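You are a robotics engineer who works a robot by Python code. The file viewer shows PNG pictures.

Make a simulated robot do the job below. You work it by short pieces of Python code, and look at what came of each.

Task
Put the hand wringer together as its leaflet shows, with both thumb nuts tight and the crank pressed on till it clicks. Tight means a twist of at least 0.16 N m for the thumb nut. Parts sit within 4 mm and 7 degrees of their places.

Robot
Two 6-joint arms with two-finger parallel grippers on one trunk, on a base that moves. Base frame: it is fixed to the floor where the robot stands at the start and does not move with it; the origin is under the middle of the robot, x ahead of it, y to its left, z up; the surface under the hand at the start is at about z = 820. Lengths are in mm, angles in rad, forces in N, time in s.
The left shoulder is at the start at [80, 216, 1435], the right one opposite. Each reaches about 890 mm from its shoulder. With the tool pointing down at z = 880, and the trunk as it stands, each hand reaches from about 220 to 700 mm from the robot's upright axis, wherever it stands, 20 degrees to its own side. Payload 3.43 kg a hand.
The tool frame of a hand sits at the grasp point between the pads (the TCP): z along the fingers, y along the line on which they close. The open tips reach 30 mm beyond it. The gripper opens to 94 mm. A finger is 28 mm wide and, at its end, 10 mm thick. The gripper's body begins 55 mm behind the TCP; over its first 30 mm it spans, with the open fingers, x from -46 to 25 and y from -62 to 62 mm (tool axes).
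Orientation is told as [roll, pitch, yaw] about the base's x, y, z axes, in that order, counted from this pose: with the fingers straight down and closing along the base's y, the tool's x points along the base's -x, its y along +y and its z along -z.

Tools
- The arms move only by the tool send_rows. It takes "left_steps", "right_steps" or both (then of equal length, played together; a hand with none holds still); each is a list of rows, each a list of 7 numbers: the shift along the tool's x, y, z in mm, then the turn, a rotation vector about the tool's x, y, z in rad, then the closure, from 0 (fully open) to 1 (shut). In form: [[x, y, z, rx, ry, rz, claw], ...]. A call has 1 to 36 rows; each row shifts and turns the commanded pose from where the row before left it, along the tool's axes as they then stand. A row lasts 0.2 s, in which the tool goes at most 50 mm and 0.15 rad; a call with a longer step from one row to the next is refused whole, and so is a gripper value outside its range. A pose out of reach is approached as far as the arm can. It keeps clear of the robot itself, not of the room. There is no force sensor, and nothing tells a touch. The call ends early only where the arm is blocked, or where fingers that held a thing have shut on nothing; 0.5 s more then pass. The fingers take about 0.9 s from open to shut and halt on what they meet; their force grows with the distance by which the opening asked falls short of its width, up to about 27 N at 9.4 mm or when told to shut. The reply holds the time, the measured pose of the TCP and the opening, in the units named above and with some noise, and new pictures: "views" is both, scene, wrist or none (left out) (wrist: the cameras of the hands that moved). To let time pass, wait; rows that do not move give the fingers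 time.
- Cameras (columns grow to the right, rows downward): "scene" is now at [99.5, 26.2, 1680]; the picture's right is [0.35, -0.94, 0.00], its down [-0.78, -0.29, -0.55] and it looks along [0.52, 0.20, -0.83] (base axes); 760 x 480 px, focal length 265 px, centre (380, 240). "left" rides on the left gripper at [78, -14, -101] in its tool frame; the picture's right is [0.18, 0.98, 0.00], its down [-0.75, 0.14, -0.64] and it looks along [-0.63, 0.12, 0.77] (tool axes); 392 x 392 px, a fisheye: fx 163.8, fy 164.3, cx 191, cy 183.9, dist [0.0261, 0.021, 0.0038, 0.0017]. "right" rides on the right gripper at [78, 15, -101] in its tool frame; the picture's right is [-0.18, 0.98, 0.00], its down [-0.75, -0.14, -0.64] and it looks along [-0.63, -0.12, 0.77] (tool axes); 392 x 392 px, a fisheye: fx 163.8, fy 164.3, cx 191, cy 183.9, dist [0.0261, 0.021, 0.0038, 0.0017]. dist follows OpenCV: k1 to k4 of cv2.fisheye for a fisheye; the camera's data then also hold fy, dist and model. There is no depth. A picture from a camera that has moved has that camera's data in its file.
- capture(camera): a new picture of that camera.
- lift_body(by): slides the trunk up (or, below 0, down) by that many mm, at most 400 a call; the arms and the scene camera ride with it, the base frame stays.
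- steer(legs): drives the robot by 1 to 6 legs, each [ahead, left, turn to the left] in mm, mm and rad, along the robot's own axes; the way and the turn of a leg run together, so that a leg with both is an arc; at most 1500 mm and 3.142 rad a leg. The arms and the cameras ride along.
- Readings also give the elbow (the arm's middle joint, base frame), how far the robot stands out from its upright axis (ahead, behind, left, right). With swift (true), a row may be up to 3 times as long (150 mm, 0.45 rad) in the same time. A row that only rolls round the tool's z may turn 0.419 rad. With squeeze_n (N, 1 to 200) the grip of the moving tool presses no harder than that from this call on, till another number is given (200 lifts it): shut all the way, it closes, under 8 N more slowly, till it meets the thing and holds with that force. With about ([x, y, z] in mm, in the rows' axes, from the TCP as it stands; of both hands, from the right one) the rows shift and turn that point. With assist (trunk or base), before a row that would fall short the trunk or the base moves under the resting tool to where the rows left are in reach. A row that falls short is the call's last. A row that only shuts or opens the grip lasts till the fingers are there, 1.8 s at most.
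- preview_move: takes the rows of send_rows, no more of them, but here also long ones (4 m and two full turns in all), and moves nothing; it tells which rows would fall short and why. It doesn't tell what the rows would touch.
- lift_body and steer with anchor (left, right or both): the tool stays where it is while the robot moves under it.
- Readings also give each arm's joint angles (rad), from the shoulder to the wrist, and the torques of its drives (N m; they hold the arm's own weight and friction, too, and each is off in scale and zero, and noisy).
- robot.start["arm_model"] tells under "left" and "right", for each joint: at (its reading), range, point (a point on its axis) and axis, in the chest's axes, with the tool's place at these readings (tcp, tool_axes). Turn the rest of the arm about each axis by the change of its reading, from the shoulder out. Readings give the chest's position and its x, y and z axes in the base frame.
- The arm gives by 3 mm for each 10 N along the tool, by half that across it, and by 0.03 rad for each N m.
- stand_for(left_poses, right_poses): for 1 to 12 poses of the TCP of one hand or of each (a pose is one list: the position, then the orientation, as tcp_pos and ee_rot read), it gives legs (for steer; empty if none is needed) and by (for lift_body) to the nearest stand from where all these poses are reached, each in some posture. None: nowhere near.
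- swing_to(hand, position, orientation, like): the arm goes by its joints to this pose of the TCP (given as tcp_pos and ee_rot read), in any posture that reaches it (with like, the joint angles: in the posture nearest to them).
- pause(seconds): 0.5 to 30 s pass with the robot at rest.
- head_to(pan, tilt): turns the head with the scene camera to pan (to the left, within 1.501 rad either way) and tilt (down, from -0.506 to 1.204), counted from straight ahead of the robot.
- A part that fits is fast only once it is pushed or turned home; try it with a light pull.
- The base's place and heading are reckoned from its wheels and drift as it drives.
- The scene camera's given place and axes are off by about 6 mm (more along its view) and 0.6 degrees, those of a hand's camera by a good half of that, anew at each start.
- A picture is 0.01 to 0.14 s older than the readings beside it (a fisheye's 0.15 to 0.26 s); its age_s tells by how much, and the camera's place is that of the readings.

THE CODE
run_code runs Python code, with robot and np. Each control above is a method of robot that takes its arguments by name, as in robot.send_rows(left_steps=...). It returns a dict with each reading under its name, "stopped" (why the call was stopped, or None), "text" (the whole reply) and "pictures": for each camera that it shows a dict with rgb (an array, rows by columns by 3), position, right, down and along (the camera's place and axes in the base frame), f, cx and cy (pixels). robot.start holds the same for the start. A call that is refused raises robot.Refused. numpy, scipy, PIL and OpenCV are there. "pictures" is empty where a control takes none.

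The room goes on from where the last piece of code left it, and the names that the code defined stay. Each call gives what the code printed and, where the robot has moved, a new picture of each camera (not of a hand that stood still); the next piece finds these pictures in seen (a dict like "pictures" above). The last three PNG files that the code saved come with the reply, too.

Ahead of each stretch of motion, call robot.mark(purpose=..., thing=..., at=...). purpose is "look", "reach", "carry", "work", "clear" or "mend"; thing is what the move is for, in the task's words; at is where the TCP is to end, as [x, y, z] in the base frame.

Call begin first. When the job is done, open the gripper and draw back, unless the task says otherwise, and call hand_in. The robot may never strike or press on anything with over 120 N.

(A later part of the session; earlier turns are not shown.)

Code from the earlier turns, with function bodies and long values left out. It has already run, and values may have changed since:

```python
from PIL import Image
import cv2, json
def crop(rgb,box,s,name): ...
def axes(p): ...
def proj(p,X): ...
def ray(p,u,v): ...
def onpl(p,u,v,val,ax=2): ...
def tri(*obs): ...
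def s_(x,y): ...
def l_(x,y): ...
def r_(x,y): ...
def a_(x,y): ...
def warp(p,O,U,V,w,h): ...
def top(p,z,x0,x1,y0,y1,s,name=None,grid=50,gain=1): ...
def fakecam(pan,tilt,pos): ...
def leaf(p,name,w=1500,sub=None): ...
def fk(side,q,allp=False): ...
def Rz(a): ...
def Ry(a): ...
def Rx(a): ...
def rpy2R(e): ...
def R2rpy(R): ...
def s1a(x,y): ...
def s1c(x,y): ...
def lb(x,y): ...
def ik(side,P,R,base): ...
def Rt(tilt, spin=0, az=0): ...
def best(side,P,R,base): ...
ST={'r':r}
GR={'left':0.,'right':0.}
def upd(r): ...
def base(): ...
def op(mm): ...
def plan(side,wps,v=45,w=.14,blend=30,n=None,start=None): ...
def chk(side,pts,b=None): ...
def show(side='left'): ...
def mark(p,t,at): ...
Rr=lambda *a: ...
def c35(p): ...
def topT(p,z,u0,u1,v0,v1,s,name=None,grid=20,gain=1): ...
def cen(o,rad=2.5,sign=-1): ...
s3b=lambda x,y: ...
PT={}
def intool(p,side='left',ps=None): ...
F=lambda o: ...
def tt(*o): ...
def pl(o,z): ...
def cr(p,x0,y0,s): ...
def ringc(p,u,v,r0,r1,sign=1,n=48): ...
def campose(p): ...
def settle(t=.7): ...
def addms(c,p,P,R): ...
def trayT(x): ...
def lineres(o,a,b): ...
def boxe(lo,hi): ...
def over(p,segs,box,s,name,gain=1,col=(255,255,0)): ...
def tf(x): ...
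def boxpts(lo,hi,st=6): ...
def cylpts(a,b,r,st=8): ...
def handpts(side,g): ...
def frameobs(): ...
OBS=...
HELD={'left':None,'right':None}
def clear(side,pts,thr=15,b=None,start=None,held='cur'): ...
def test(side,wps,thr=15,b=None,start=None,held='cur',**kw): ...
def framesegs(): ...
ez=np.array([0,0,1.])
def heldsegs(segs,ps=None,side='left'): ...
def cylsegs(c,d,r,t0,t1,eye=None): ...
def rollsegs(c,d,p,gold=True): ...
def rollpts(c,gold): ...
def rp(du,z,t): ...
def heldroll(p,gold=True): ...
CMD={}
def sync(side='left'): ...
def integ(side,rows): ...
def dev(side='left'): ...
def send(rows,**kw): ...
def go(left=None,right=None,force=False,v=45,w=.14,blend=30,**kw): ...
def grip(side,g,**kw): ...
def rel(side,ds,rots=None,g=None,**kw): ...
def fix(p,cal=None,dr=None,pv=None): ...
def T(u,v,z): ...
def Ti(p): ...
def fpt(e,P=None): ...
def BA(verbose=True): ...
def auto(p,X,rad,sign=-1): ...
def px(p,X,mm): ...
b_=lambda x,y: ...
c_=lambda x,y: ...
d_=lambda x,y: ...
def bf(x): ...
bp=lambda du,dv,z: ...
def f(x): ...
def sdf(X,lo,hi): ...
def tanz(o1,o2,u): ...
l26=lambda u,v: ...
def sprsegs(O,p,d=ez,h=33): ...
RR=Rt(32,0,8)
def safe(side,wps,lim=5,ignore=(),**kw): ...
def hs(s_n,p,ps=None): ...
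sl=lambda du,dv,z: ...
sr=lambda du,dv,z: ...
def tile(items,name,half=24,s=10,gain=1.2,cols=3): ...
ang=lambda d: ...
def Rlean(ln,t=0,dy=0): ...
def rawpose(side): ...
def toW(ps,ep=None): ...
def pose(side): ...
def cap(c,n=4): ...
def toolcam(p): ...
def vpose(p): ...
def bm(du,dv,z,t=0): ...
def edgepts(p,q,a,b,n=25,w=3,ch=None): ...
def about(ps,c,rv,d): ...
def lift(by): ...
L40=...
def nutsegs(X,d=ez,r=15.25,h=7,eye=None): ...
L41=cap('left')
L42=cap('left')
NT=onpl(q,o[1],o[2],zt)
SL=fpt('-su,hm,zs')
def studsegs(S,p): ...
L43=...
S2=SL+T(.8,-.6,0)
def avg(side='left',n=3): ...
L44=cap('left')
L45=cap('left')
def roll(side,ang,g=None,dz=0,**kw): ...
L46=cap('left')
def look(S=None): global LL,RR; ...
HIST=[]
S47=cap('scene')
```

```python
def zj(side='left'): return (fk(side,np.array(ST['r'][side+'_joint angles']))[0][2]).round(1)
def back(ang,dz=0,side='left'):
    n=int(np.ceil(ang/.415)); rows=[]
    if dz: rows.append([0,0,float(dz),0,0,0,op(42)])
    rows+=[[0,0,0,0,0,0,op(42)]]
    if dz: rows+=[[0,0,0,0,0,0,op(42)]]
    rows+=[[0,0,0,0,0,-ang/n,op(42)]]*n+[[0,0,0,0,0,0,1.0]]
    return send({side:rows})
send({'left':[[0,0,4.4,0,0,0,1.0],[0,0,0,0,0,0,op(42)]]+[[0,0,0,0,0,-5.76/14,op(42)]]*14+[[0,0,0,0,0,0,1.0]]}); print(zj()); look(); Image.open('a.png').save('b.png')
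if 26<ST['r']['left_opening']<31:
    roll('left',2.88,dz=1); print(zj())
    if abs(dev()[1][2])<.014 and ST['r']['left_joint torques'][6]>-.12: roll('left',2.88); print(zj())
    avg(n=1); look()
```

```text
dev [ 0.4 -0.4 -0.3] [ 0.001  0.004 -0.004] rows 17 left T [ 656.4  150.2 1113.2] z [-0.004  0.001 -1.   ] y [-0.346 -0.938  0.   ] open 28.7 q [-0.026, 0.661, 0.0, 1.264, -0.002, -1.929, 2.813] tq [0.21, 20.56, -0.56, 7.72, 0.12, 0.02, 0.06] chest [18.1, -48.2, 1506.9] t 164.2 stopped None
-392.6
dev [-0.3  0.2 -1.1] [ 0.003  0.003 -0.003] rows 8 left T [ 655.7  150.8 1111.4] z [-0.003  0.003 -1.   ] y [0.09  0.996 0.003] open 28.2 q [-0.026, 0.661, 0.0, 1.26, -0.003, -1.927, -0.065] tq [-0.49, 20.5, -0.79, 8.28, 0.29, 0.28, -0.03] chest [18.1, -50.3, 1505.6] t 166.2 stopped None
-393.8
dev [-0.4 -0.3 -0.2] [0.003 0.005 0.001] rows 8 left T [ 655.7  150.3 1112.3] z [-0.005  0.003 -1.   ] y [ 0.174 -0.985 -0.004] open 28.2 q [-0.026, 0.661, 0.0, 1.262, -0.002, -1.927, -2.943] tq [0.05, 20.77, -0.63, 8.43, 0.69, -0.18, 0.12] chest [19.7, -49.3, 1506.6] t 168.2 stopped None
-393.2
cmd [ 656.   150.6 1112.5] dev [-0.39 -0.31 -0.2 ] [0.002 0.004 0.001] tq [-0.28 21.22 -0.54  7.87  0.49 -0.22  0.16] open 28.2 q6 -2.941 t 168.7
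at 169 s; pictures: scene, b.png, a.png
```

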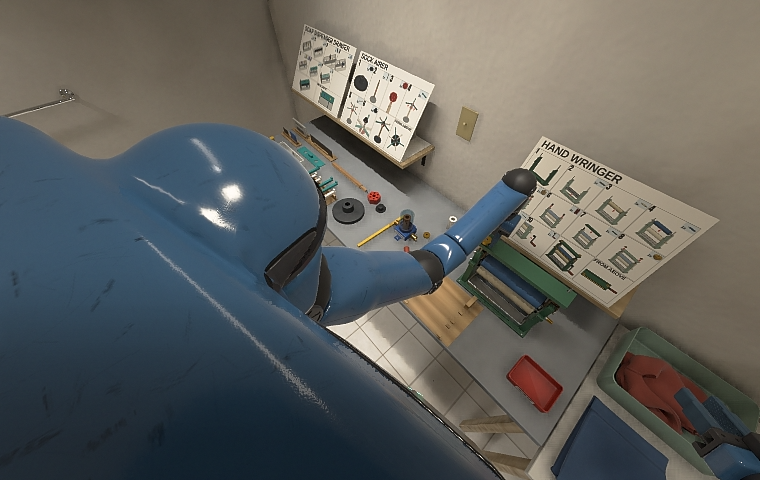

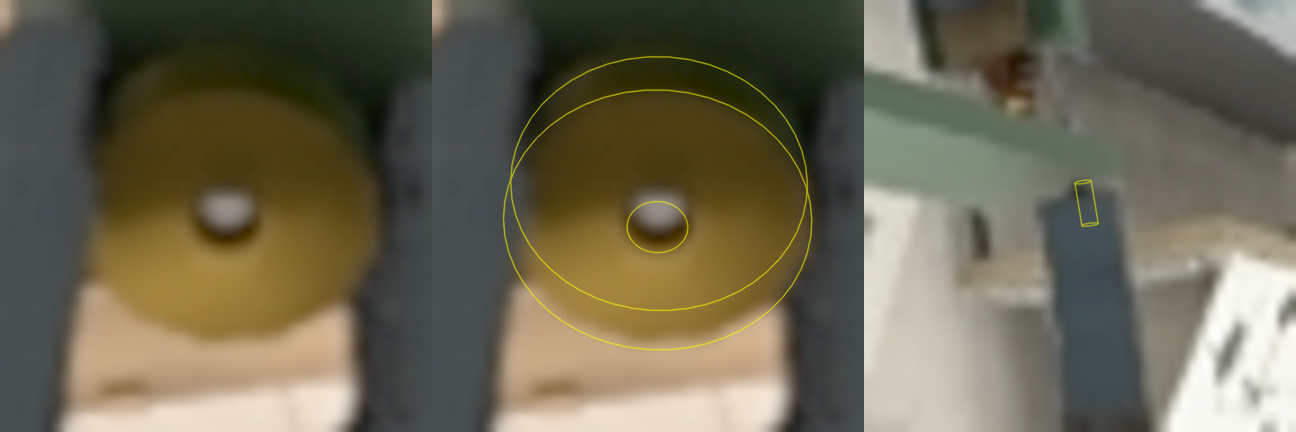

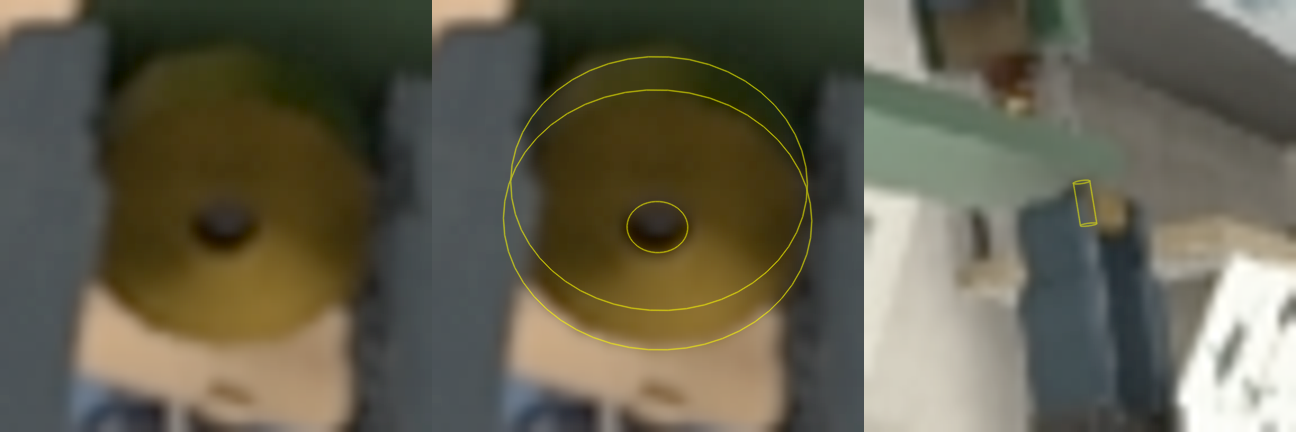

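```python
def regrip(ang=5.76,side='left'):
    n=int(np.ceil(ang/.415)); return send({side:[[0,0,0,0,0,0,op(42)]]+[[0,0,0,0,0,-ang/n,op(42)]]*n+[[0,0,0,0,0,0,1.0]]})
def stroke(n=3,ang=5.76,dz=1.1):
    for i in range(n):
        r=roll('left',ang/n,dz=dz if i==0 else 0); print('   zj',zj())
        if r['stopped'] or dev()[1][2]>.013 or r['left_joint torques'][6]<-.1: return True
    return False
regrip(); t_=stroke(); print(t_); avg(n=2); look()
```

```text
dev [-0.4 -0.3 -0.4] [-0.006  0.004 -0.005] rows 16 left T [ 655.7  150.3 1112.1] z [-0.004 -0.006 -1.   ] y [-0.347 -0.938  0.007] open 28.8 q [-0.024, 0.66, 0.0, 1.264, 0.005, -1.927, 2.815] tq [-0.14, 22.81, -0.71, 9.61, 0.33, 0.02, 0.16] chest [20.1, -49.2, 1506.6] t 174.6 stopped None
dev [-1.  -0.2  0.2] [ 0.003  0.    -0.002] rows 6 left T [ 655.1  150.4 1111.6] z [-0.     0.003 -1.   ] y [-0.765  0.644  0.002] open 28.2 q [-0.028, 0.656, 0.0, 1.269, -0.002, -1.925, 0.899] tq [0.83, 21.81, -0.49, 8.61, 0.03, 0.12, 0.04] chest [19.2, -49.8, 1506.6] t 176.3 stopped None
   zj -393.8
dev [-0.6  0.1  0. ] [ 0.001  0.002 -0.003] rows 5 left T [ 655.4  150.7 1111.4] z [-0.002  0.001 -1.   ] y [ 0.868  0.497 -0.001] open 28.2 q [-0.026, 0.656, 0.0, 1.267, -0.002, -1.925, -1.025] tq [-1.24, 22.82, -1.14, 8.65, 0.61, 0.32, 0.01] chest [19.2, -49.1, 1506.6] t 177.7 stopped None
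   zj -394.4
dev [ 0.8 -0.8  0.2] [ 0.    -0.001  0.001] rows 5 left T [ 656.8  149.8 1111.6] z [ 0.001  0.    -1.   ] y [ 0.174 -0.985  0.   ] open 28.2 q [-0.026, 0.658, 0.0, 1.265, -0.002, -1.92, -2.941] tq [-0.7, 21.74, -0.63, 8.15, 0.25, -0.15, 0.01] chest [19.7, -49.4, 1506.6] t 179.2 stopped None
   zj -393.9
False
cmd [ 656.   150.6 1111.4] dev [ 0.76 -0.84  0.2 ] [ 0.    -0.001  0.001] tq [ 0.105 20.9   -0.87   7.885  0.45  -0.26   0.125] open 28.2 q6 -2.941 t 180.2
at 180 s; pictures: scene, a.png
```

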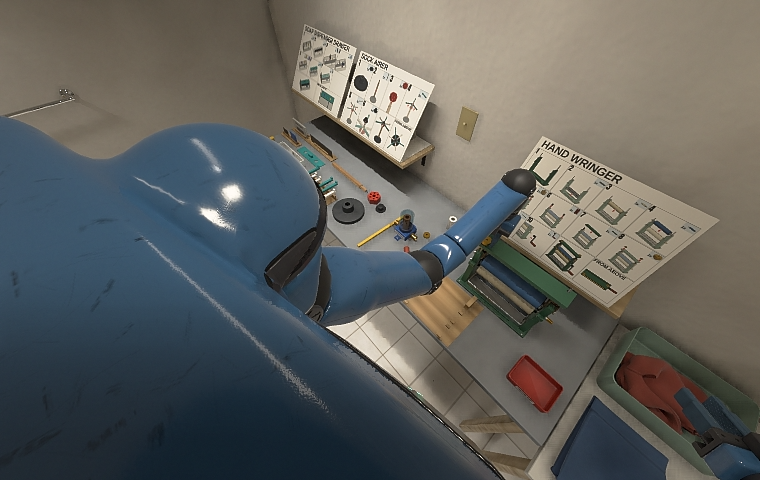

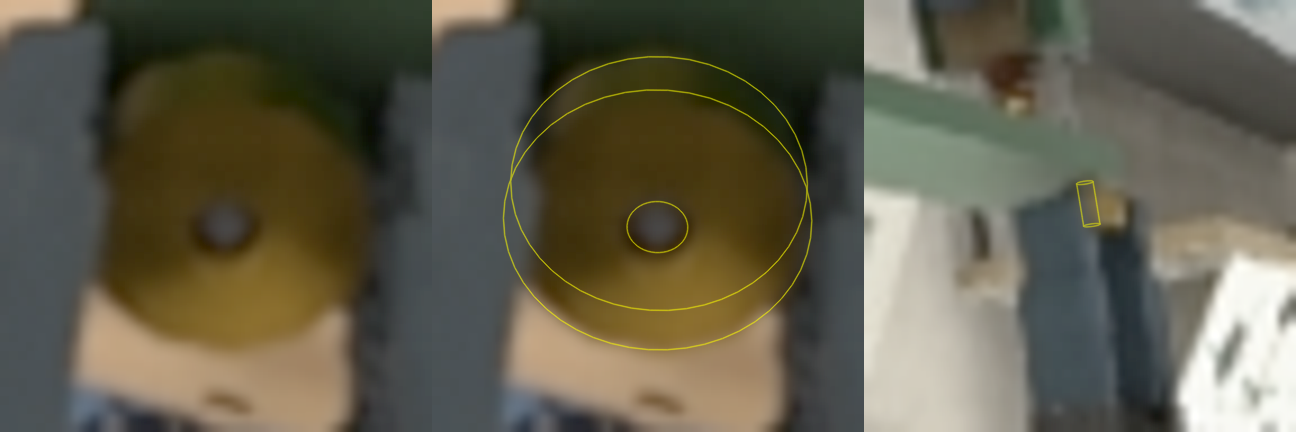

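```python
regrip(); t_=stroke(dz=.8); print(t_); avg(n=2); look()
```

```text
dev [ 0.5 -0.2  0.6] [0.002 0.008 0.001] rows 16 left T [ 656.6  150.4 1112. ] z [-0.008  0.002 -1.   ] y [-0.341 -0.94   0.001] open 28.8 q [-0.026, 0.663, 0.0, 1.257, 0.0, -1.929, 2.819] tq [-0.42, 20.53, -0.68, 8.18, 0.49, -0.12, 0.07] chest [19.7, -49.2, 1506.6] t 185.3 stopped None
dev [-0.1 -0.7  1.1] [ 0.002 -0.002 -0.008] rows 6 left T [ 655.9  149.9 1111.7] z [ 0.002  0.002 -1.   ] y [-0.761  0.649  0.   ] open 28.6 q [-0.026, 0.658, 0.0, 1.265, 0.0, -1.922, 0.892] tq [0.36, 18.89, -0.48, 6.38, 0.12, 0.17, 0.07] chest [18.4, -49.6, 1506.3] t 187.6 stopped None
   zj -393.9
dev [-0.1 -0.3  0.8] [-0.001 -0.     0.   ] rows 5 left T [ 655.9  150.3 1111.4] z [ 0.    -0.001 -1.   ] y [0.866 0.5   0.   ] open 28.6 q [-0.024, 0.656, 0.0, 1.265, 0.0, -1.922, -1.025] tq [0.21, 20.3, -0.63, 7.35, 0.21, 0.02, -0.01] chest [18.6, -49.5, 1506.2] t 189.1 stopped None
   zj -395.1
dev [-0.5 -0.8  1.4] [0.003 0.001 0.   ] rows 5 left T [ 655.5  149.8 1112. ] z [-0.001  0.003 -1.   ] y [ 0.173 -0.985 -0.003] open 28.6 q [-0.026, 0.658, 0.0, 1.265, -0.002, -1.922, -2.943] tq [-0.65, 19.8, -0.97, 6.81, 0.45, -0.45, 0.07] chest [17.4, -50.1, 1505.8] t 190.5 stopped None
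   zj -393.9
False
cmd [ 656.   150.6 1110.6] dev [-0.54 -0.8   1.4 ] [ 0.002 -0.001 -0.003] tq [-1.015 19.135 -0.85   7.065  0.485 -0.43   0.1  ] open 28.6 q6 -2.944 t 191.5
at 192 s; pictures: scene, a.png
```

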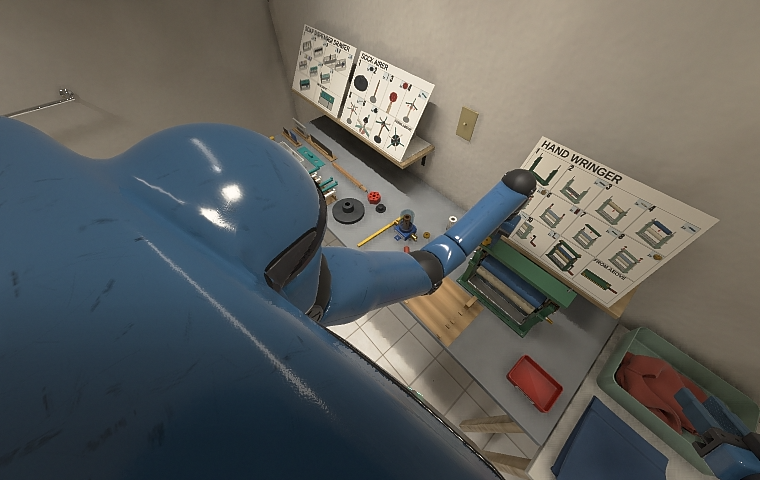

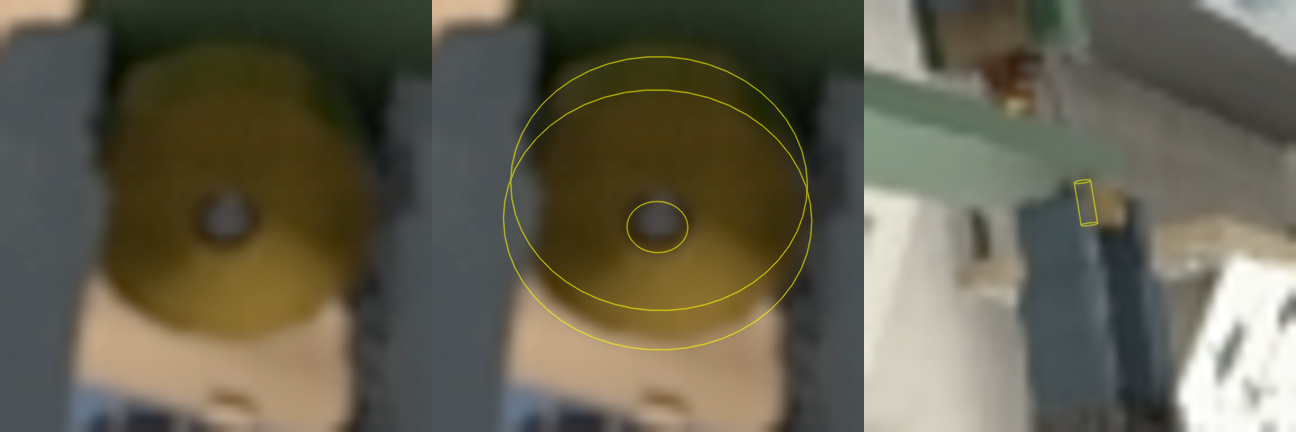

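```python
def unw(p,z=19.5,h=22,s=9):
    q=toolcam(p); yy,xx=np.mgrid[-h:h:1/s,-h:h:1/s]; X=np.stack([-yy,xx,xx*0+z],-1); uv=proj(q,X).astype(np.float32)
    im=cv2.remap(p['rgb'],uv[...,0],uv[...,1],cv2.INTER_LANCZOS4).astype(np.float32)
    im=im+1.2*(im-cv2.GaussianBlur(im,(0,0),9))
    return np.clip(255*(np.clip(im,0,255)/255)**(1/1.7),0,255).astype(np.uint8)
Lx=cap('left',12)
ps=[L42,L45,L46]+[h[0] for h in HIST[:-1]]+[Lx]; print(len(ps))
ims=[unw(p) for p in ps]
Image.fromarray(np.vstack([np.hstack(ims[:4]),np.hstack(ims[4:8])])).save('a.png')
```

```text
8
at 192 s; pictures: a.png
```

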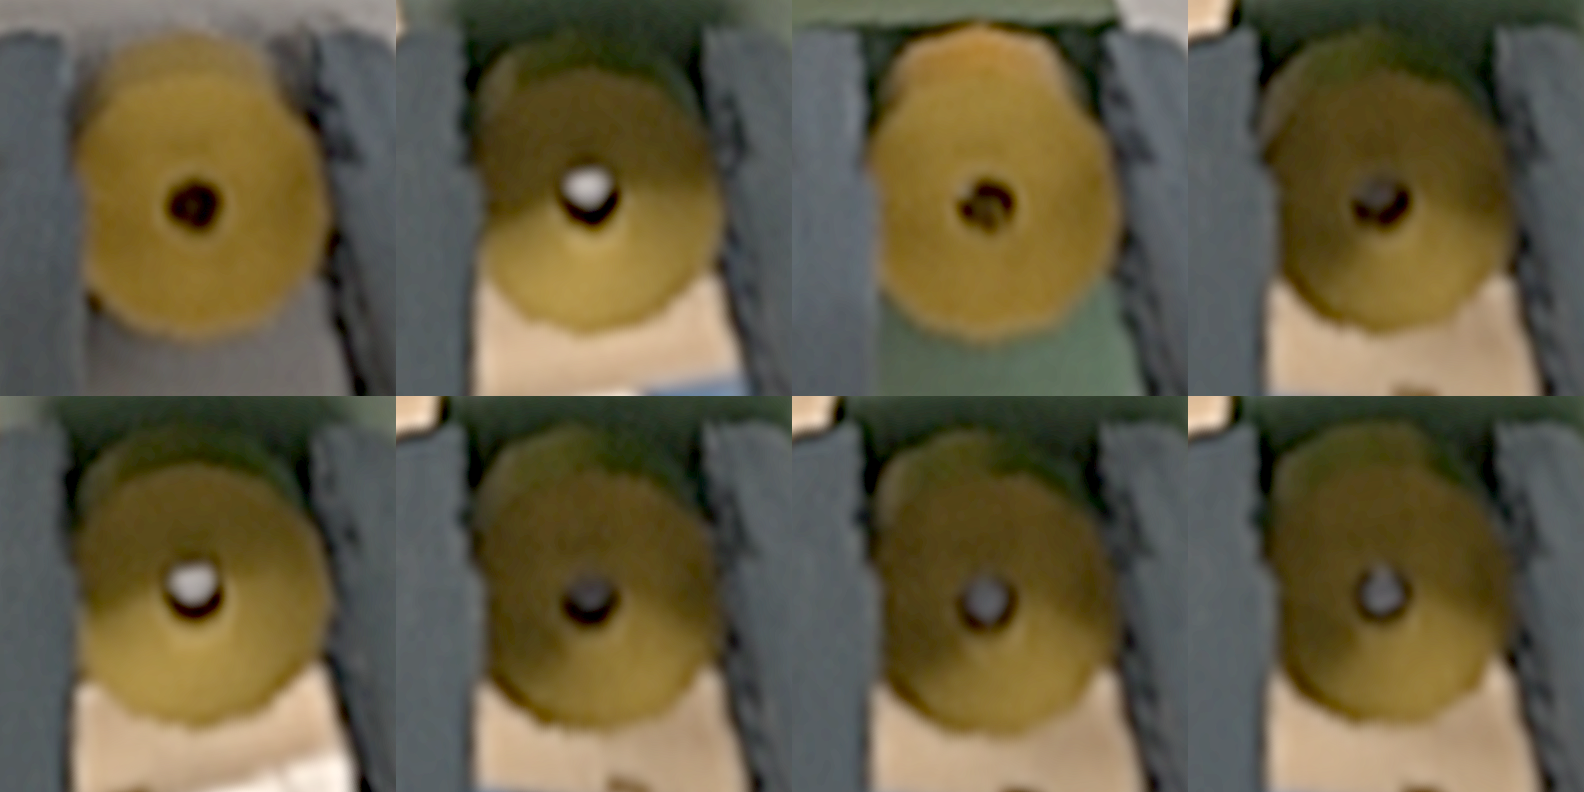

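```python
regrip(); La=cap('left',8)
roll('left',np.radians(105)); print(zj()); avg(n=2); Lb=cap('left',8)
Image.fromarray(np.hstack([unw(p) for p in (Lx,La,Lb)])).save('a.png')
```

```text
dev [-0.3 -1.   1.1] [ 0.003 -0.    -0.005] rows 16 left T [ 655.8  149.6 1111.7] z [ 0.     0.003 -1.   ] y [-0.347 -0.938 -0.003] open 28.8 q [-0.026, 0.66, 0.0, 1.26, -0.003, -1.92, 2.813] tq [0.73, 20.67, -1.11, 7.74, 0.27, 0.07, 0.05] chest [17.1, -50.5, 1505.8] t 196.8 stopped None
dev [-0.7 -1.   0.2] [-0.    -0.002 -0.005] rows 5 left T [ 655.4  149.6 1110.8] z [ 0.002 -0.    -1.   ] y [-0.816  0.578 -0.002] open 28.7 q [-0.026, 0.654, 0.0, 1.265, -0.002, -1.92, 0.981] tq [0.26, 20.03, -0.85, 8.08, 0.16, 0.15, 0.05] chest [17.1, -50.6, 1505.8] t 198.3 stopped None
-396.2
cmd [ 656.   150.6 1110.6] dev [-0.66 -0.99  0.2 ] [-0.    -0.002 -0.005] tq [ 0.35  20.17  -0.845  7.64   0.19   0.085  0.035] open 28.6 q6 0.981 t 199.3
at 199 s; pictures: scene, left, a.png
```

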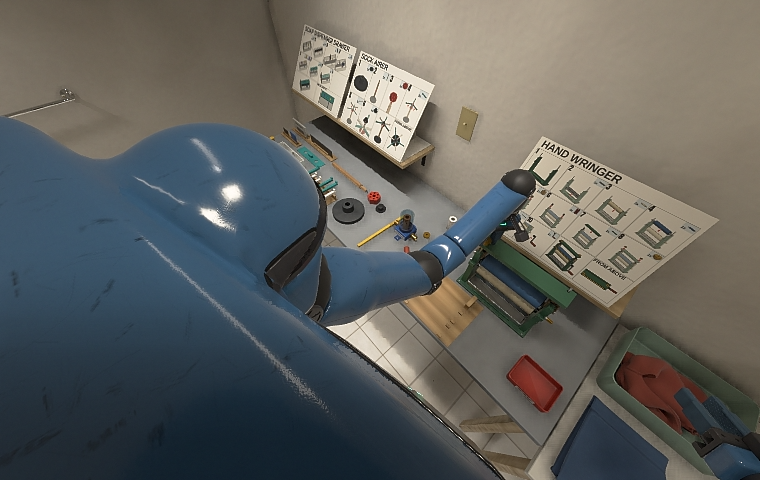

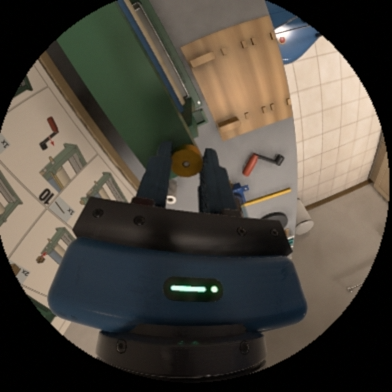

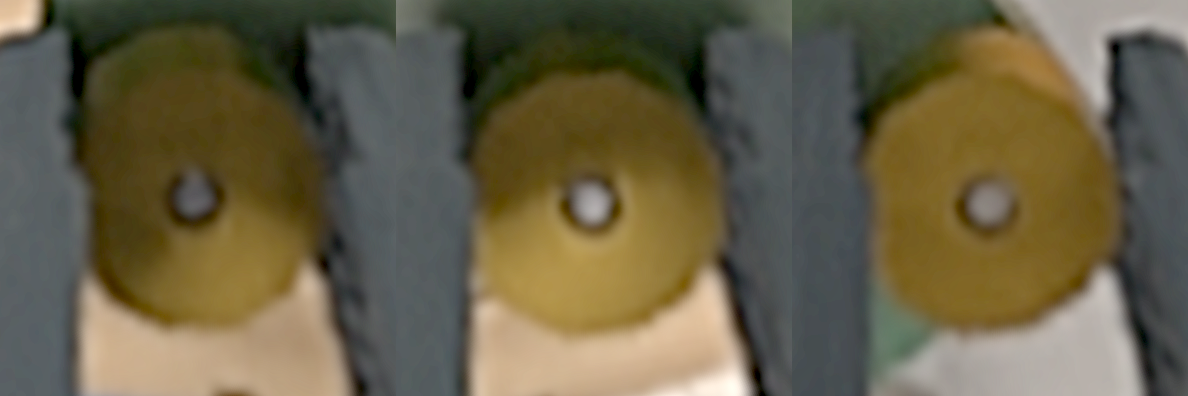

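```python
def facets(p,z=19.5,arcs=((-55,55),),N=12):
    q=toolcam(p); g=p['rgb'].astype(np.float32); an=np.radians(np.concatenate([np.arange(a,b,1.5) for a,b in arcs])); rr=np.arange(12,18,.05); R_=[];W=[]
    for a in an:
        X=np.stack([-.5-rr*np.cos(a),-.4+rr*np.sin(a),rr*0+z],-1); uv=proj(q,X).astype(np.float32)
        pr=cv2.remap(g,uv[None,:,0],uv[None,:,1],cv2.INTER_CUBIC)[0]; d=np.linalg.norm(np.gradient(pr,axis=0),axis=1); d=np.convolve(d,np.ones(15)/15,'same'); k=d.argmax(); w=np.clip(d-.6*d[k],0,None)*(abs(rr-rr[k])<1.5); R_.append((w*rr).sum()/w.sum()); W.append(d[k])
    R_=np.array(R_); W=np.array(W); M=np.stack([an*0+1,np.cos(an),np.sin(an),np.cos(N*an),np.sin(N*an)],1); c=np.linalg.lstsq(M*W[:,None],R_*W,rcond=None)[0]
    return round(np.degrees(np.arctan2(c[4],c[3]))/N,1),round(np.hypot(c[3],c[4]),2),round(float(np.std(M@c-R_)),2),round(c[0]+c[1],2)
for n_,p in zip('L42 L43 L44 L45 L46 s1 rg s2 s3 s4 Lx La Lb'.split(),[L42,L43,L44,L45,L46]+[h[0] for h in HIST]+[Lx,La,Lb]): print(n_,[tuple(map(float,facets(p,N=N))) for N in (12,)],Ti(p['pose'][0]).round(1))
```

```text
L42 [(-2.9, 0.27, 0.46, 14.95)] [665.  245.7 855.7]
L43 [(6.3, 0.17, 0.44, 14.64)] [ 645.7  154.2 1144.9]
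L44 [(6.4, 0.13, 0.54, 14.57)] [ 656.4  148.6 1122.2]
L45 [(-0.1, 0.07, 0.56, 14.61)] [ 656.   149.1 1114.8]
L46 [(-0.7, 0.18, 0.12, 15.04)] [ 655.7  149.  1115.1]
s1 [(-0.6, 0.21, 0.32, 14.88)] [ 656.1  149.7 1114.7]
rg [(5.1, 0.23, 0.58, 14.45)] [ 656.3  150.2 1113.5]
s2 [(3.0, 0.06, 0.31, 15.15)] [ 655.7  149.3 1112.3]
s3 [(9.7, 0.06, 0.3, 15.69)] [ 657.2  149.6 1111.3]
s4 [(-12.7, 0.12, 0.13, 14.46)] [ 655.6  148.8 1111.9]
Lx [(-13.0, 0.13, 0.13, 14.44)] [ 655.6  148.8 1111.9]
La [(14.0, 0.16, 0.47, 14.93)] [ 656.2  149.4 1110.8]
Lb [(-12.3, 0.12, 0.54, 14.79)] [ 655.2  149.4 1110.8]
at 199 s; pictures: none, as the robot has not moved
```

```python
ps=[Lb]
for i in range(3):
    r=roll('left',np.radians(75),dz=.6 if i==0 else 0); ps.append(cap('left',8)); print('  ',zj(),[float(x) for x in facets(ps[-1],arcs=((-42,42),))])
    if r['stopped'] or dev()[1][2]>.012 or r['left_joint torques'][6]<-.1: break
avg(n=2)
Image.fromarray(np.hstack([unw(p) for p in ps])).save('a.png')
```

```text
dev [ 0.2 -1.1  0.3] [-0.002  0.001 -0.002] rows 4 left T [ 656.3  149.5 1110.3] z [-0.001 -0.002 -1.   ] y [ 0.344  0.939 -0.002] open 29.3 q [-0.026, 0.658, 0.0, 1.26, 0.0, -1.918, -0.325] tq [0.69, 19.36, -0.86, 8.06, 0.25, 0.0, -0.08] chest [17.2, -50.5, 1505.8] t 200.6 stopped None
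   -395.5 [13.7, 0.2, 0.09, 14.54]
dev [-0.2 -1.4 -0. ] [0.    0.002 0.002] rows 4 left T [ 655.8  149.2 1110. ] z [-0.002  0.    -1.   ] y [ 0.996 -0.086 -0.002] open 29.1 q [-0.026, 0.66, 0.0, 1.257, 0.0, -1.918, -1.63] tq [0.33, 20.41, -0.57, 7.86, 0.03, 0.09, -0.11] chest [19.3, -50.1, 1506.2] t 201.8 stopped None
   -395.3 [-3.4, 0.61, 0.54, 14.57]
cmd [ 656.   150.6 1110. ] dev [-0.21 -1.44 -0.  ] [ 0.     0.003 -0.   ] tq [ 0.435 20.34  -0.64   7.62   0.195  0.04  -0.05 ] open 29.0 q6 -1.634 t 202.8
at 203 s; pictures: scene, left, a.png
```

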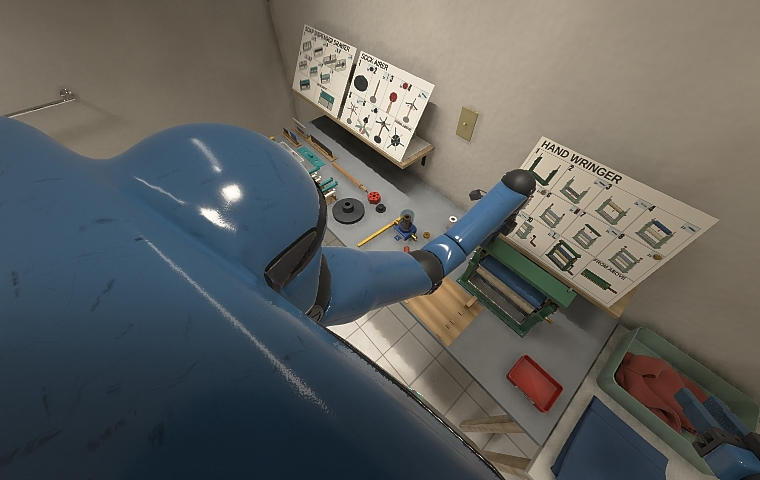

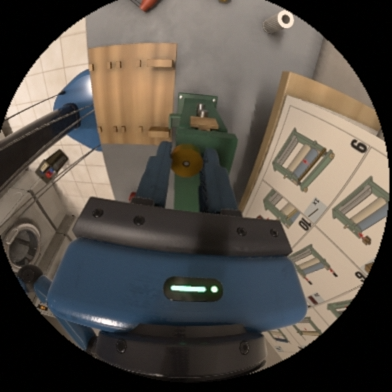

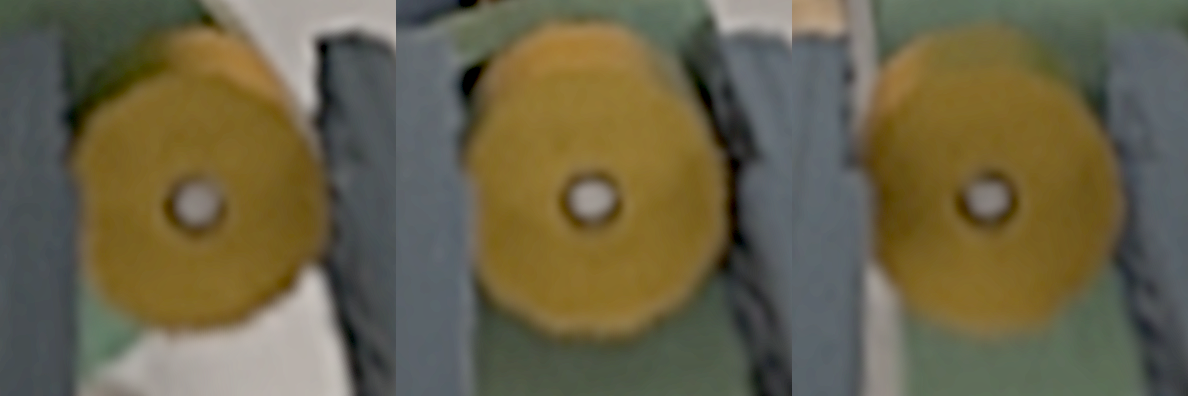

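```python
r=send({'left':[[0,0,0,0,0,0,1.0]]+[[0,0,0,0,0,.11,1.0]]*4},squeeze_n=20); ps=[ps[-1],cap('left',8)]
avg(n=2)
Image.fromarray(np.hstack([unw(p) for p in ps])).save('a.png')
```

```text
dev [-0.1 -0.8  0.1] [-0.002  0.004  0.001] rows 5 left T [ 655.9  149.8 1110.1] z [-0.004 -0.002 -1.   ] y [ 0.864 -0.503 -0.002] open 28.3 q [-0.024, 0.66, 0.0, 1.257, 0.002, -1.918, -2.072] tq [0.35, 21.08, -0.94, 7.49, 0.11, 0.08, -0.14] chest [19.3, -50.0, 1506.2] t 204.5 stopped None
cmd [ 656.   150.6 1110. ] dev [-0.14 -0.84  0.1 ] [-0.001  0.005  0.001] tq [ 0.235 20.49  -0.92   7.97   0.185  0.055 -0.145] open 28.3 q6 -2.072 t 205.5
at 206 s; pictures: scene, left, a.png
```

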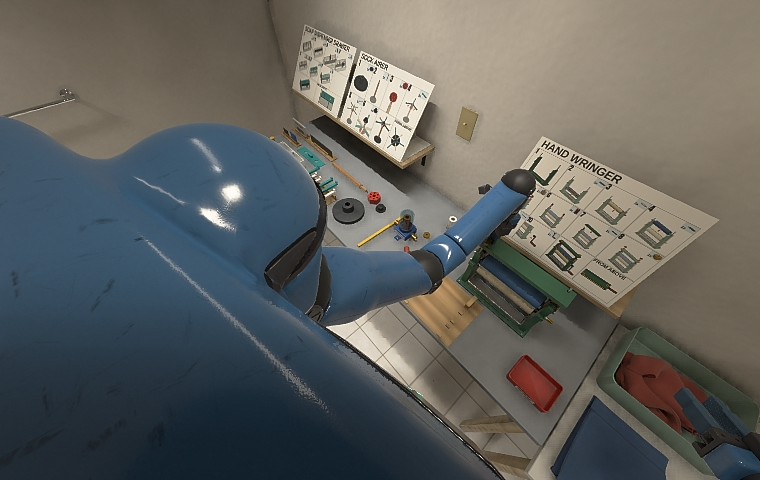

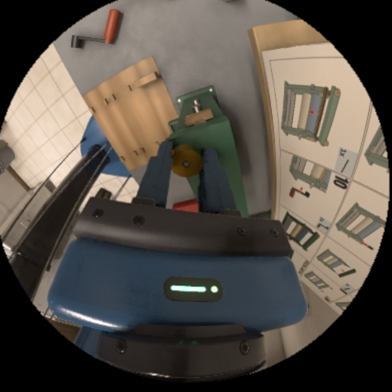

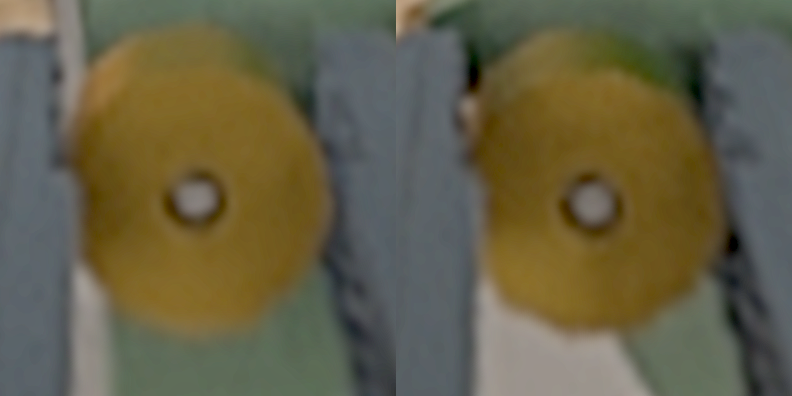

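```python
r=send({'left':[[0,0,0,0,0,0,1.0]]+[[0,0,0,0,0,.785/6,1.0]]*6},squeeze_n=200); ps=[ps[-1],cap('left',8)]
avg(n=3); print([[float(x) for x in facets(p,arcs=((-42,42),))] for p in ps])
Image.fromarray(np.hstack([unw(p) for p in ps])).save('a.png')
```

```text
dev [ 0.1 -0.9  0.2] [-0.002  0.004  0.006] rows 7 left T [ 656.1  149.8 1110.2] z [-0.004 -0.002 -1.   ] y [ 0.261 -0.965  0.001] open 28.9 q [-0.024, 0.658, 0.0, 1.258, 0.002, -1.92, -2.852] tq [0.13, 20.47, -0.82, 7.06, 0.2, -0.05, -0.26] chest [19.7, -49.9, 1506.2] t 207.3 stopped None
cmd [ 656.   150.6 1110. ] dev [ 0.06 -0.86  0.2 ] [-0.002  0.004  0.006] tq [ 0.313 19.617 -0.8    7.573  0.253 -0.12  -0.213] open 29.0 q6 -2.854 t 208.8
[[-9.3, 0.21, 0.11, 14.76], [0.5, 0.19, 0.11, 14.58]]
at 209 s; pictures: scene, left, a.png
```

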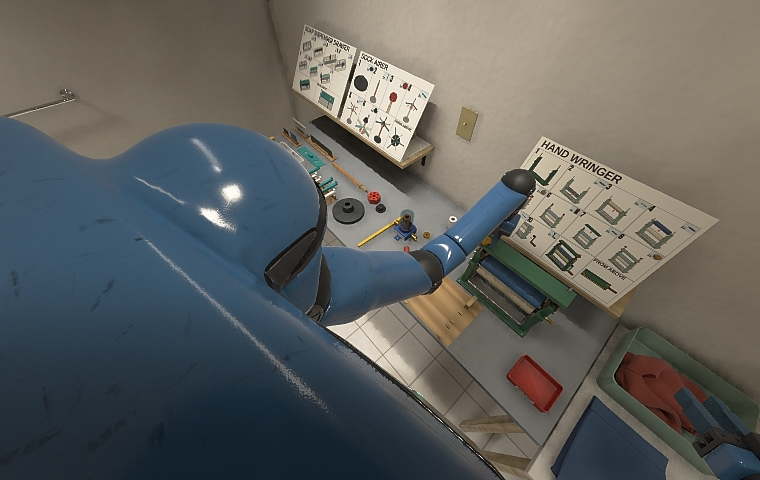

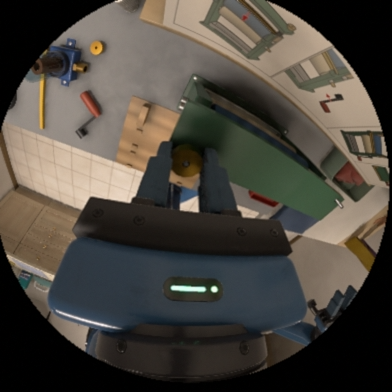

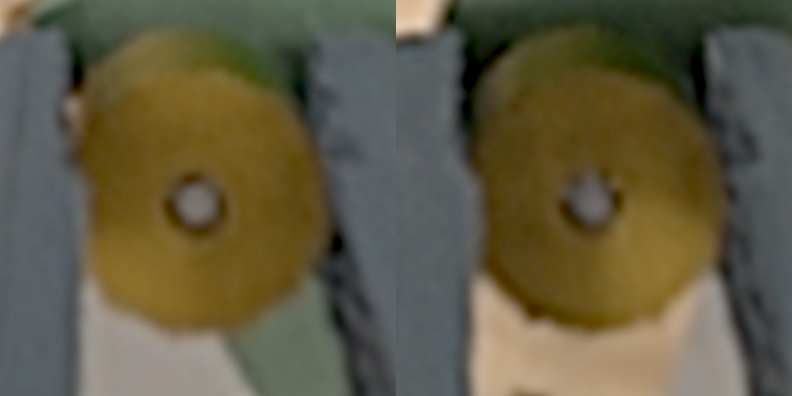

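```python
N2=PT['nut2']; o1=auto(L40,N2,3,-1); o2=auto(L41,N2,3,-1); print(pl(o1,836),pl(o2,836),Ti(N2))
tile([(L41,N2,nutsegs(N2)),(L46,N2,nutsegs(N2)),(ps[-1],N2,nutsegs(N2))],'a.png',50,5,1.3,3)
print(OBS['filtb'],OBS['cart'])
Pg2=N2+19*ez; b=list(base())
for tz in (1300,1280,1260,1240,1220):
    b[3]=tz; print(tz,[(z,round(float(ik('left',Pg2+z*ez,Rt(0,0,0),b)[0][1]),3)) for z in (0,30,80,130,200)])
b[3]=1255; n2=OBS.pop('nut2')
for sp in range(-150,181,30):
    R_=Rt(0,sp,0); print(sp,clear('left',[(Pg2,R_,op(42))],30,b,(Pg2+60*ez,R_),None))
OBS['nut2']=n2
for tz in (1380,1400,1420,1440,1460,1480,1500):
    b[3]=tz; print(tz,[(z,round(float(ik('left',T(696,-99,z),Rt(0,0,0),b)[0][1]),3)) for z in (1108,1125,1145,1160)], ik('left',T(696,-99,1115),Rt(0,0,0),b)[0][0])
```

```text
[699.6 391.4 836. ] [699.  392.1 836. ] [698.754 392.685 836.444]
([610, 408, 819], [685, 535, 860]) ([807, 352.5, 819], [17, 893])
1300 [(0, -0.067), (30, 0.403), (80, 0.318), (130, 0.181), (200, 0.033)]
1280 [(0, -0.0), (30, 0.423), (80, 0.259), (130, 0.135), (200, -0.003)]
1260 [(0, 0.466), (30, 0.35), (80, 0.206), (130, 0.091), (200, -0.035)]
1240 [(0, 0.385), (30, 0.288), (80, 0.157), (130, 0.052), (200, -0.064)]
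1220 [(0, 0.318), (30, 0.232), (80, 0.113), (130, 0.015), (200, -0.091)]
-150 {('body', 'filter'): (0.1, 0), ('fingers', 'filter'): (25.1, 0), ('fingers', 'filtb'): (-12.1, 0), ('fingers', 'table'): (3.4, 0), ('wrist', 'filter'): (25.0, 0)}
-120 {('body', 'filter'): (-6.6, 0), ('fingers', 'filter'): (23.0, 0), ('fingers', 'filtb'): (-11.3, 0), ('cam', 'filter'): (26.7, 0), ('fingers', 'table'): (3.4, 0), ('wrist', 'filter'): (25.0, 0)}
-90 {('body', 'filter'): (16.4, 0), ('fingers', 'filtb'): (1.3, 0), ('cam', 'filter'): (-6.6, 0), ('fingers', 'table'): (3.4, 0), ('wrist', 'filter'): (25.0, 0)}
-60 {('fingers', 'filtb'): (13.7, 0), ('cam', 'filter'): (-6.6, 0), ('fingers', 'table'): (3.4, 0), ('wrist', 'filter'): (25.0, 0)}
-30 {('body', 'filter'): (23.0, 0), ('fingers', 'filtb'): (12.1, 0), ('cam', 'filter'): (7.9, 0), ('fingers', 'table'): (3.4, 0), ('wrist', 'filter'): (25.0, 0)}
0 {('body', 'filter'): (-4.0, 0), ('fingers', 'filter'): (24.6, 0), ('fingers', 'filtb'): (-0.2, 0), ('fingers', 'table'): (3.4, 0), ('wrist', 'filter'): (25.0, 0)}
30 {('body', 'filter'): (0.1, 0), ('fingers', 'filter'): (25.1, 0), ('fingers', 'filtb'): (-12.1, 0), ('fingers', 'table'): (3.4, 0), ('body', 'cart'): (27.8, 0), ('wrist', 'filter'): (25.0, 0)}
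60 {('body', 'filter'): (-9.1, 0), ('fingers', 'filter'): (23.0, 0), ('fingers', 'filtb'): (-11.3, 0), ('fingers', 'table'): (3.4, 0), ('wrist', 'filter'): (25.0, 0)}
90 {('body', 'filter'): (0.4, 0), ('fingers', 'filtb'): (1.3, 0), ('fingers', 'table'): (3.4, 0), ('wrist', 'filter'): (25.0, 0)}
120 {('body', 'filter'): (16.1, 0), ('fingers', 'filtb'): (13.7, 0), ('fingers', 'table'): (3.4, 0), ('wrist', 'filter'): (25.0, 0)}
150 {('body', 'filter'): (7.0, 0), ('fingers', 'filtb'): (12.1, 0), ('fingers', 'table'): (3.4, 0), ('wrist', 'filter'): (25.0, 0)}
180 {('body', 'filter'): (-14.5, 0), ('fingers', 'filter'): (24.6, 0), ('fingers', 'filtb'): (-0.2, 0), ('fingers', 'table'): (3.4, 0), ('wrist', 'filter'): (25.0, 0)}
1380 [(1108, 0.14), (1125, 0.105), (1145, 0.068), (1160, 0.042)] [-0.41   1.127  0.     0.755 -0.    -1.882  0.411]
1400 [(1108, 0.184), (1125, 0.146), (1145, 0.105), (1160, 0.077)] [-0.41   1.108  0.     0.731 -0.    -1.839  0.411]
1420 [(1108, 0.233), (1125, 0.191), (1145, 0.146), (1160, 0.115)] [-0.41   1.093  0.     0.699 -0.    -1.792  0.411]
1440 [(1108, 0.288), (1125, 0.241), (1145, 0.191), (1160, 0.157)] [-0.41   1.083  0.     0.656 -0.    -1.739  0.411]
1460 [(1108, 0.35), (1125, 0.297), (1145, 0.241), (1160, 0.203)] [-0.41   1.08   0.     0.6   -0.    -1.68   0.411]
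1480 [(1108, 0.425), (1125, 0.36), (1145, 0.297), (1160, 0.254)] [-0.41   1.087  0.     0.523 -0.    -1.61   0.411]
1500 [(1108, 0.293), (1125, 0.437), (1145, 0.36), (1160, 0.312)] [-0.41   1.114  0.     0.403 -0.    -1.517  0.411]
at 209 s; pictures: a.png
```

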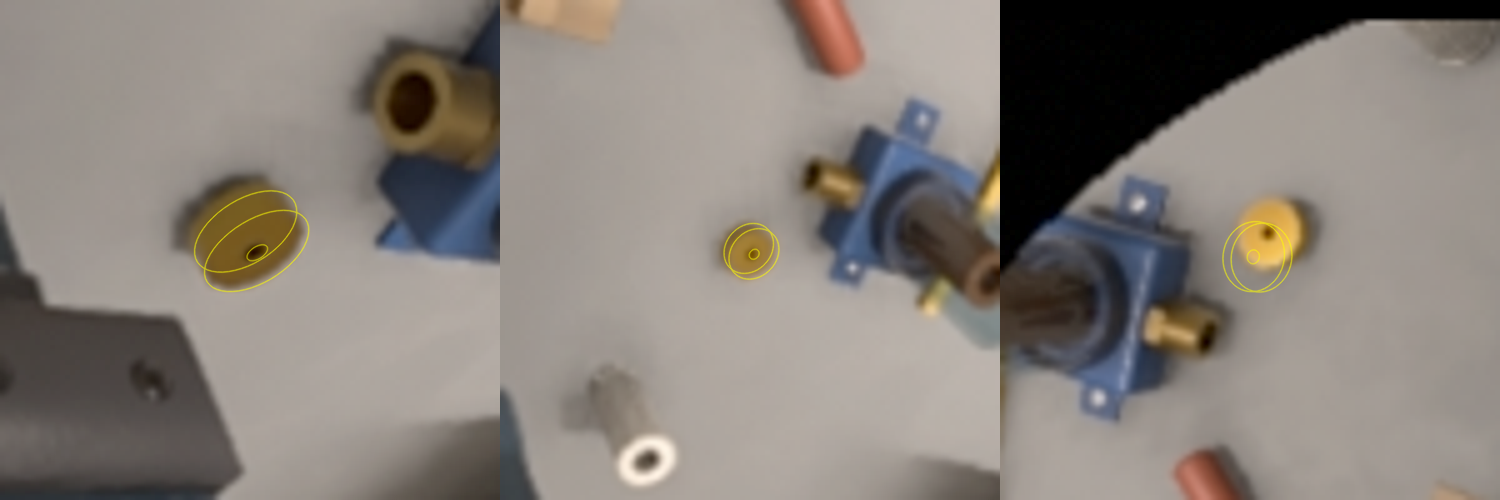

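```python
fs=lambda p:cylsegs(T(646.5,470,819),ez,31,40,131,fix(p)['position'])
FC=T(646.5,470,900)
tile([(L41,FC,fs(L41)),(L46,FC,fs(L46)),(L45,FC,fs(L45))],'a.png',50,5,1.3,3)
b[3]=1260; n2=OBS.pop('nut2')
for sp in range(110,146,5):
    R_=Rt(0,sp,0); print(sp,clear('left',[(Pg2,R_,op(42))],40,b,(Pg2+246*ez,R_),None))
HELD['left']=None; OBS['nutL']=([656.2,149.5,1075],[15.5,1091])
P,R=CMD['left']; g0=GR['left']; GR['left']=op(44)
R2n=Rt(0,125,0)
wp=[(P+22*ez,Rt(0,-140,0),op(44)),(T(668,215,1138),Rt(0,-60,0)),(T(684,305,1138),Rt(0,35,0)),(T(699.3,393,1136),R2n)]
pts=test('left',wp,30,w=.3,v=30,blend=8); GR['left']=g0
```

```text
110 {('body', 'filter'): (13.6, 0), ('fingers', 'filtb'): (9.3, 0), ('wrist', 'filter'): (25.0, 0), ('fingers', 'table'): (3.4, 0)}
115 {('body', 'filter'): (15.2, 0), ('fingers', 'filtb'): (11.5, 0), ('wrist', 'filter'): (25.1, 0), ('fingers', 'table'): (3.4, 0)}
120 {('body', 'filter'): (16.1, 0), ('fingers', 'filtb'): (13.7, 0), ('wrist', 'filter'): (25.0, 0), ('fingers', 'table'): (3.4, 0)}
125 {('body', 'filter'): (16.3, 0), ('fingers', 'filtb'): (15.9, 0), ('wrist', 'filter'): (25.0, 0), ('fingers', 'table'): (3.4, 0)}
130 {('body', 'filter'): (15.8, 0), ('fingers', 'filtb'): (18.1, 0), ('wrist', 'filter'): (25.2, 0), ('fingers', 'table'): (3.4, 0)}
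135 {('body', 'filter'): (14.7, 0), ('fingers', 'filtb'): (18.7, 0), ('wrist', 'filter'): (25.0, 0), ('fingers', 'table'): (3.4, 0)}
140 {('body', 'filter'): (12.7, 0), ('fingers', 'filtb'): (16.5, 0), ('wrist', 'filter'): (25.2, 0), ('fingers', 'table'): (3.4, 0)}
145 {('body', 'filter'): (10.2, 0), ('fingers', 'filtb'): (14.3, 0), ('wrist', 'filter'): (25.0, 0), ('fingers', 'table'): (3.4, 0)}
reach (0.036, 1, 18) clear {('fingers', 'studL'): (17.9, 1), ('fingers', 'pegL'): (25.1, 0), ('fingers', 'beam'): (6.5, 0), ('fingers', 'nutL'): (5.6, 1)}
at 209 s; pictures: a.png
```

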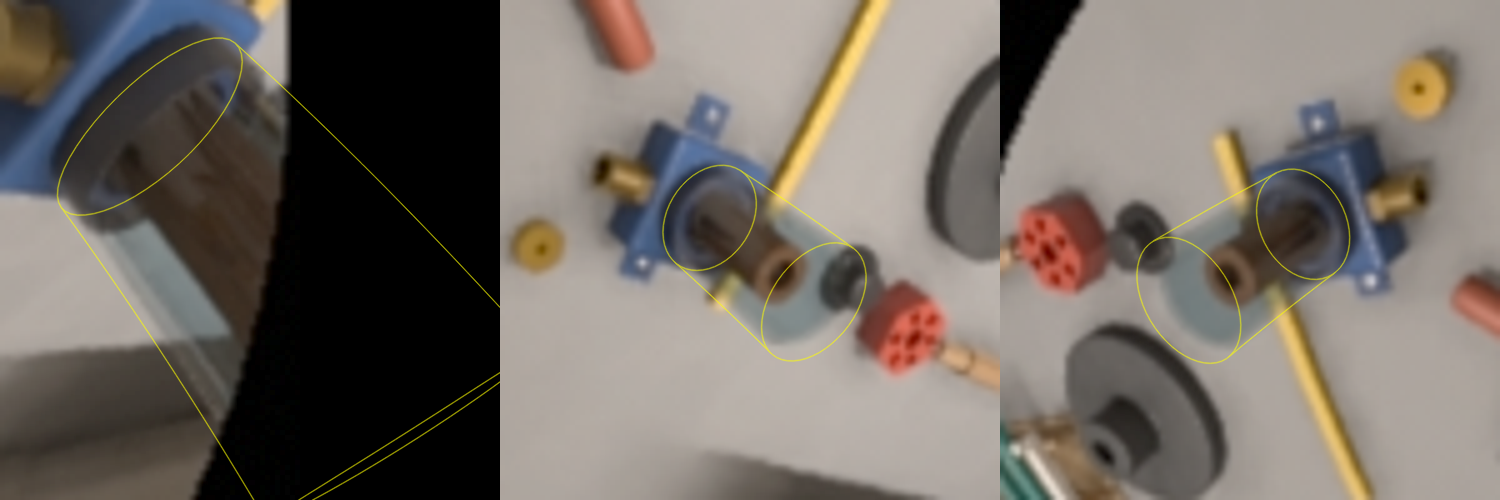

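```python
P,R=CMD['left']
mark('clear','thumb nut',P+26*ez)
send({'left':[[0,0,0,0,0,0,op(44)],[0,0,-12,0,0,-.14,op(44)],[0,0,-14,0,0,-.14,op(44)]]})
mark('reach','thumb nut',Pg2)
wp=wp[1:]
if safe('left',wp,5,w=.3,v=30,blend=8):
    go(wp,w=.3,v=30,blend=8,swift=True); settle(.5); L50=cap('left'); S50=cap('scene'); R50=cap('right')
    if np.linalg.norm(dev()[0])<4:
        lift(1262-ST['r']['chest position'][2]); settle(.5); L51=cap('left')
        o=auto(L51,N2,4,-1); print(pl(o,836), onpl(toolcam(L51),o[1],o[2],L51['pose'][0][2]-836),Ti(L51['pose'][0]))
        tile([(L51,N2,[]),(L51,N2,nutsegs(N2)),(L50,SL,nutsegs(S2,h=15))],'a.png',24,9,1.3)
```

```text
dev [-0.6 -0.9  0.8] [-0.001  0.    -0.003] rows 3 left T [ 655.5  149.7 1136.8] z [-0.    -0.001 -1.   ] y [ 0.51  -0.86   0.001] open 43.6 q [-0.024, 0.679, 0.0, 1.307, 0.002, -1.986, -2.581] tq [0.31, 21.06, -0.62, 7.46, 0.04, -0.05, 0.02] chest [19.7, -50.0, 1506.2] t 210.4 stopped None
left reach (0.026, 0, 17) {('fingers', 'nutL'): (15.3, 1), ('fingers', 'studL'): (19.1, 1)}
dev [-0.2  0.   0.5] [-0.003  0.005 -0.006] rows 17 left T [ 699.1  393.  1136.5] z [-0.006 -0.003 -1.   ] y [-0.823 -0.569  0.006] open 43.6 q [0.361, 1.021, 0.0, 0.644, 0.0, -1.672, 1.815] tq [0.58, 24.22, -0.35, 8.23, 0.01, -0.15, 0.06] chest [19.7, -49.7, 1506.2] t 214.3 stopped None
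lift None [18.3, -49.9, 1262.6] [-594.0, 246.0] (array([ 1.198, -0.928,  1.7  ]), array([-0.001,  0.003, -0.002]))
[699.5 392.5 836. ] [-0.508 -0.06  56.215] [699.814 392.111 892.215]
at 219 s; pictures: scene, right, left, a.png
```

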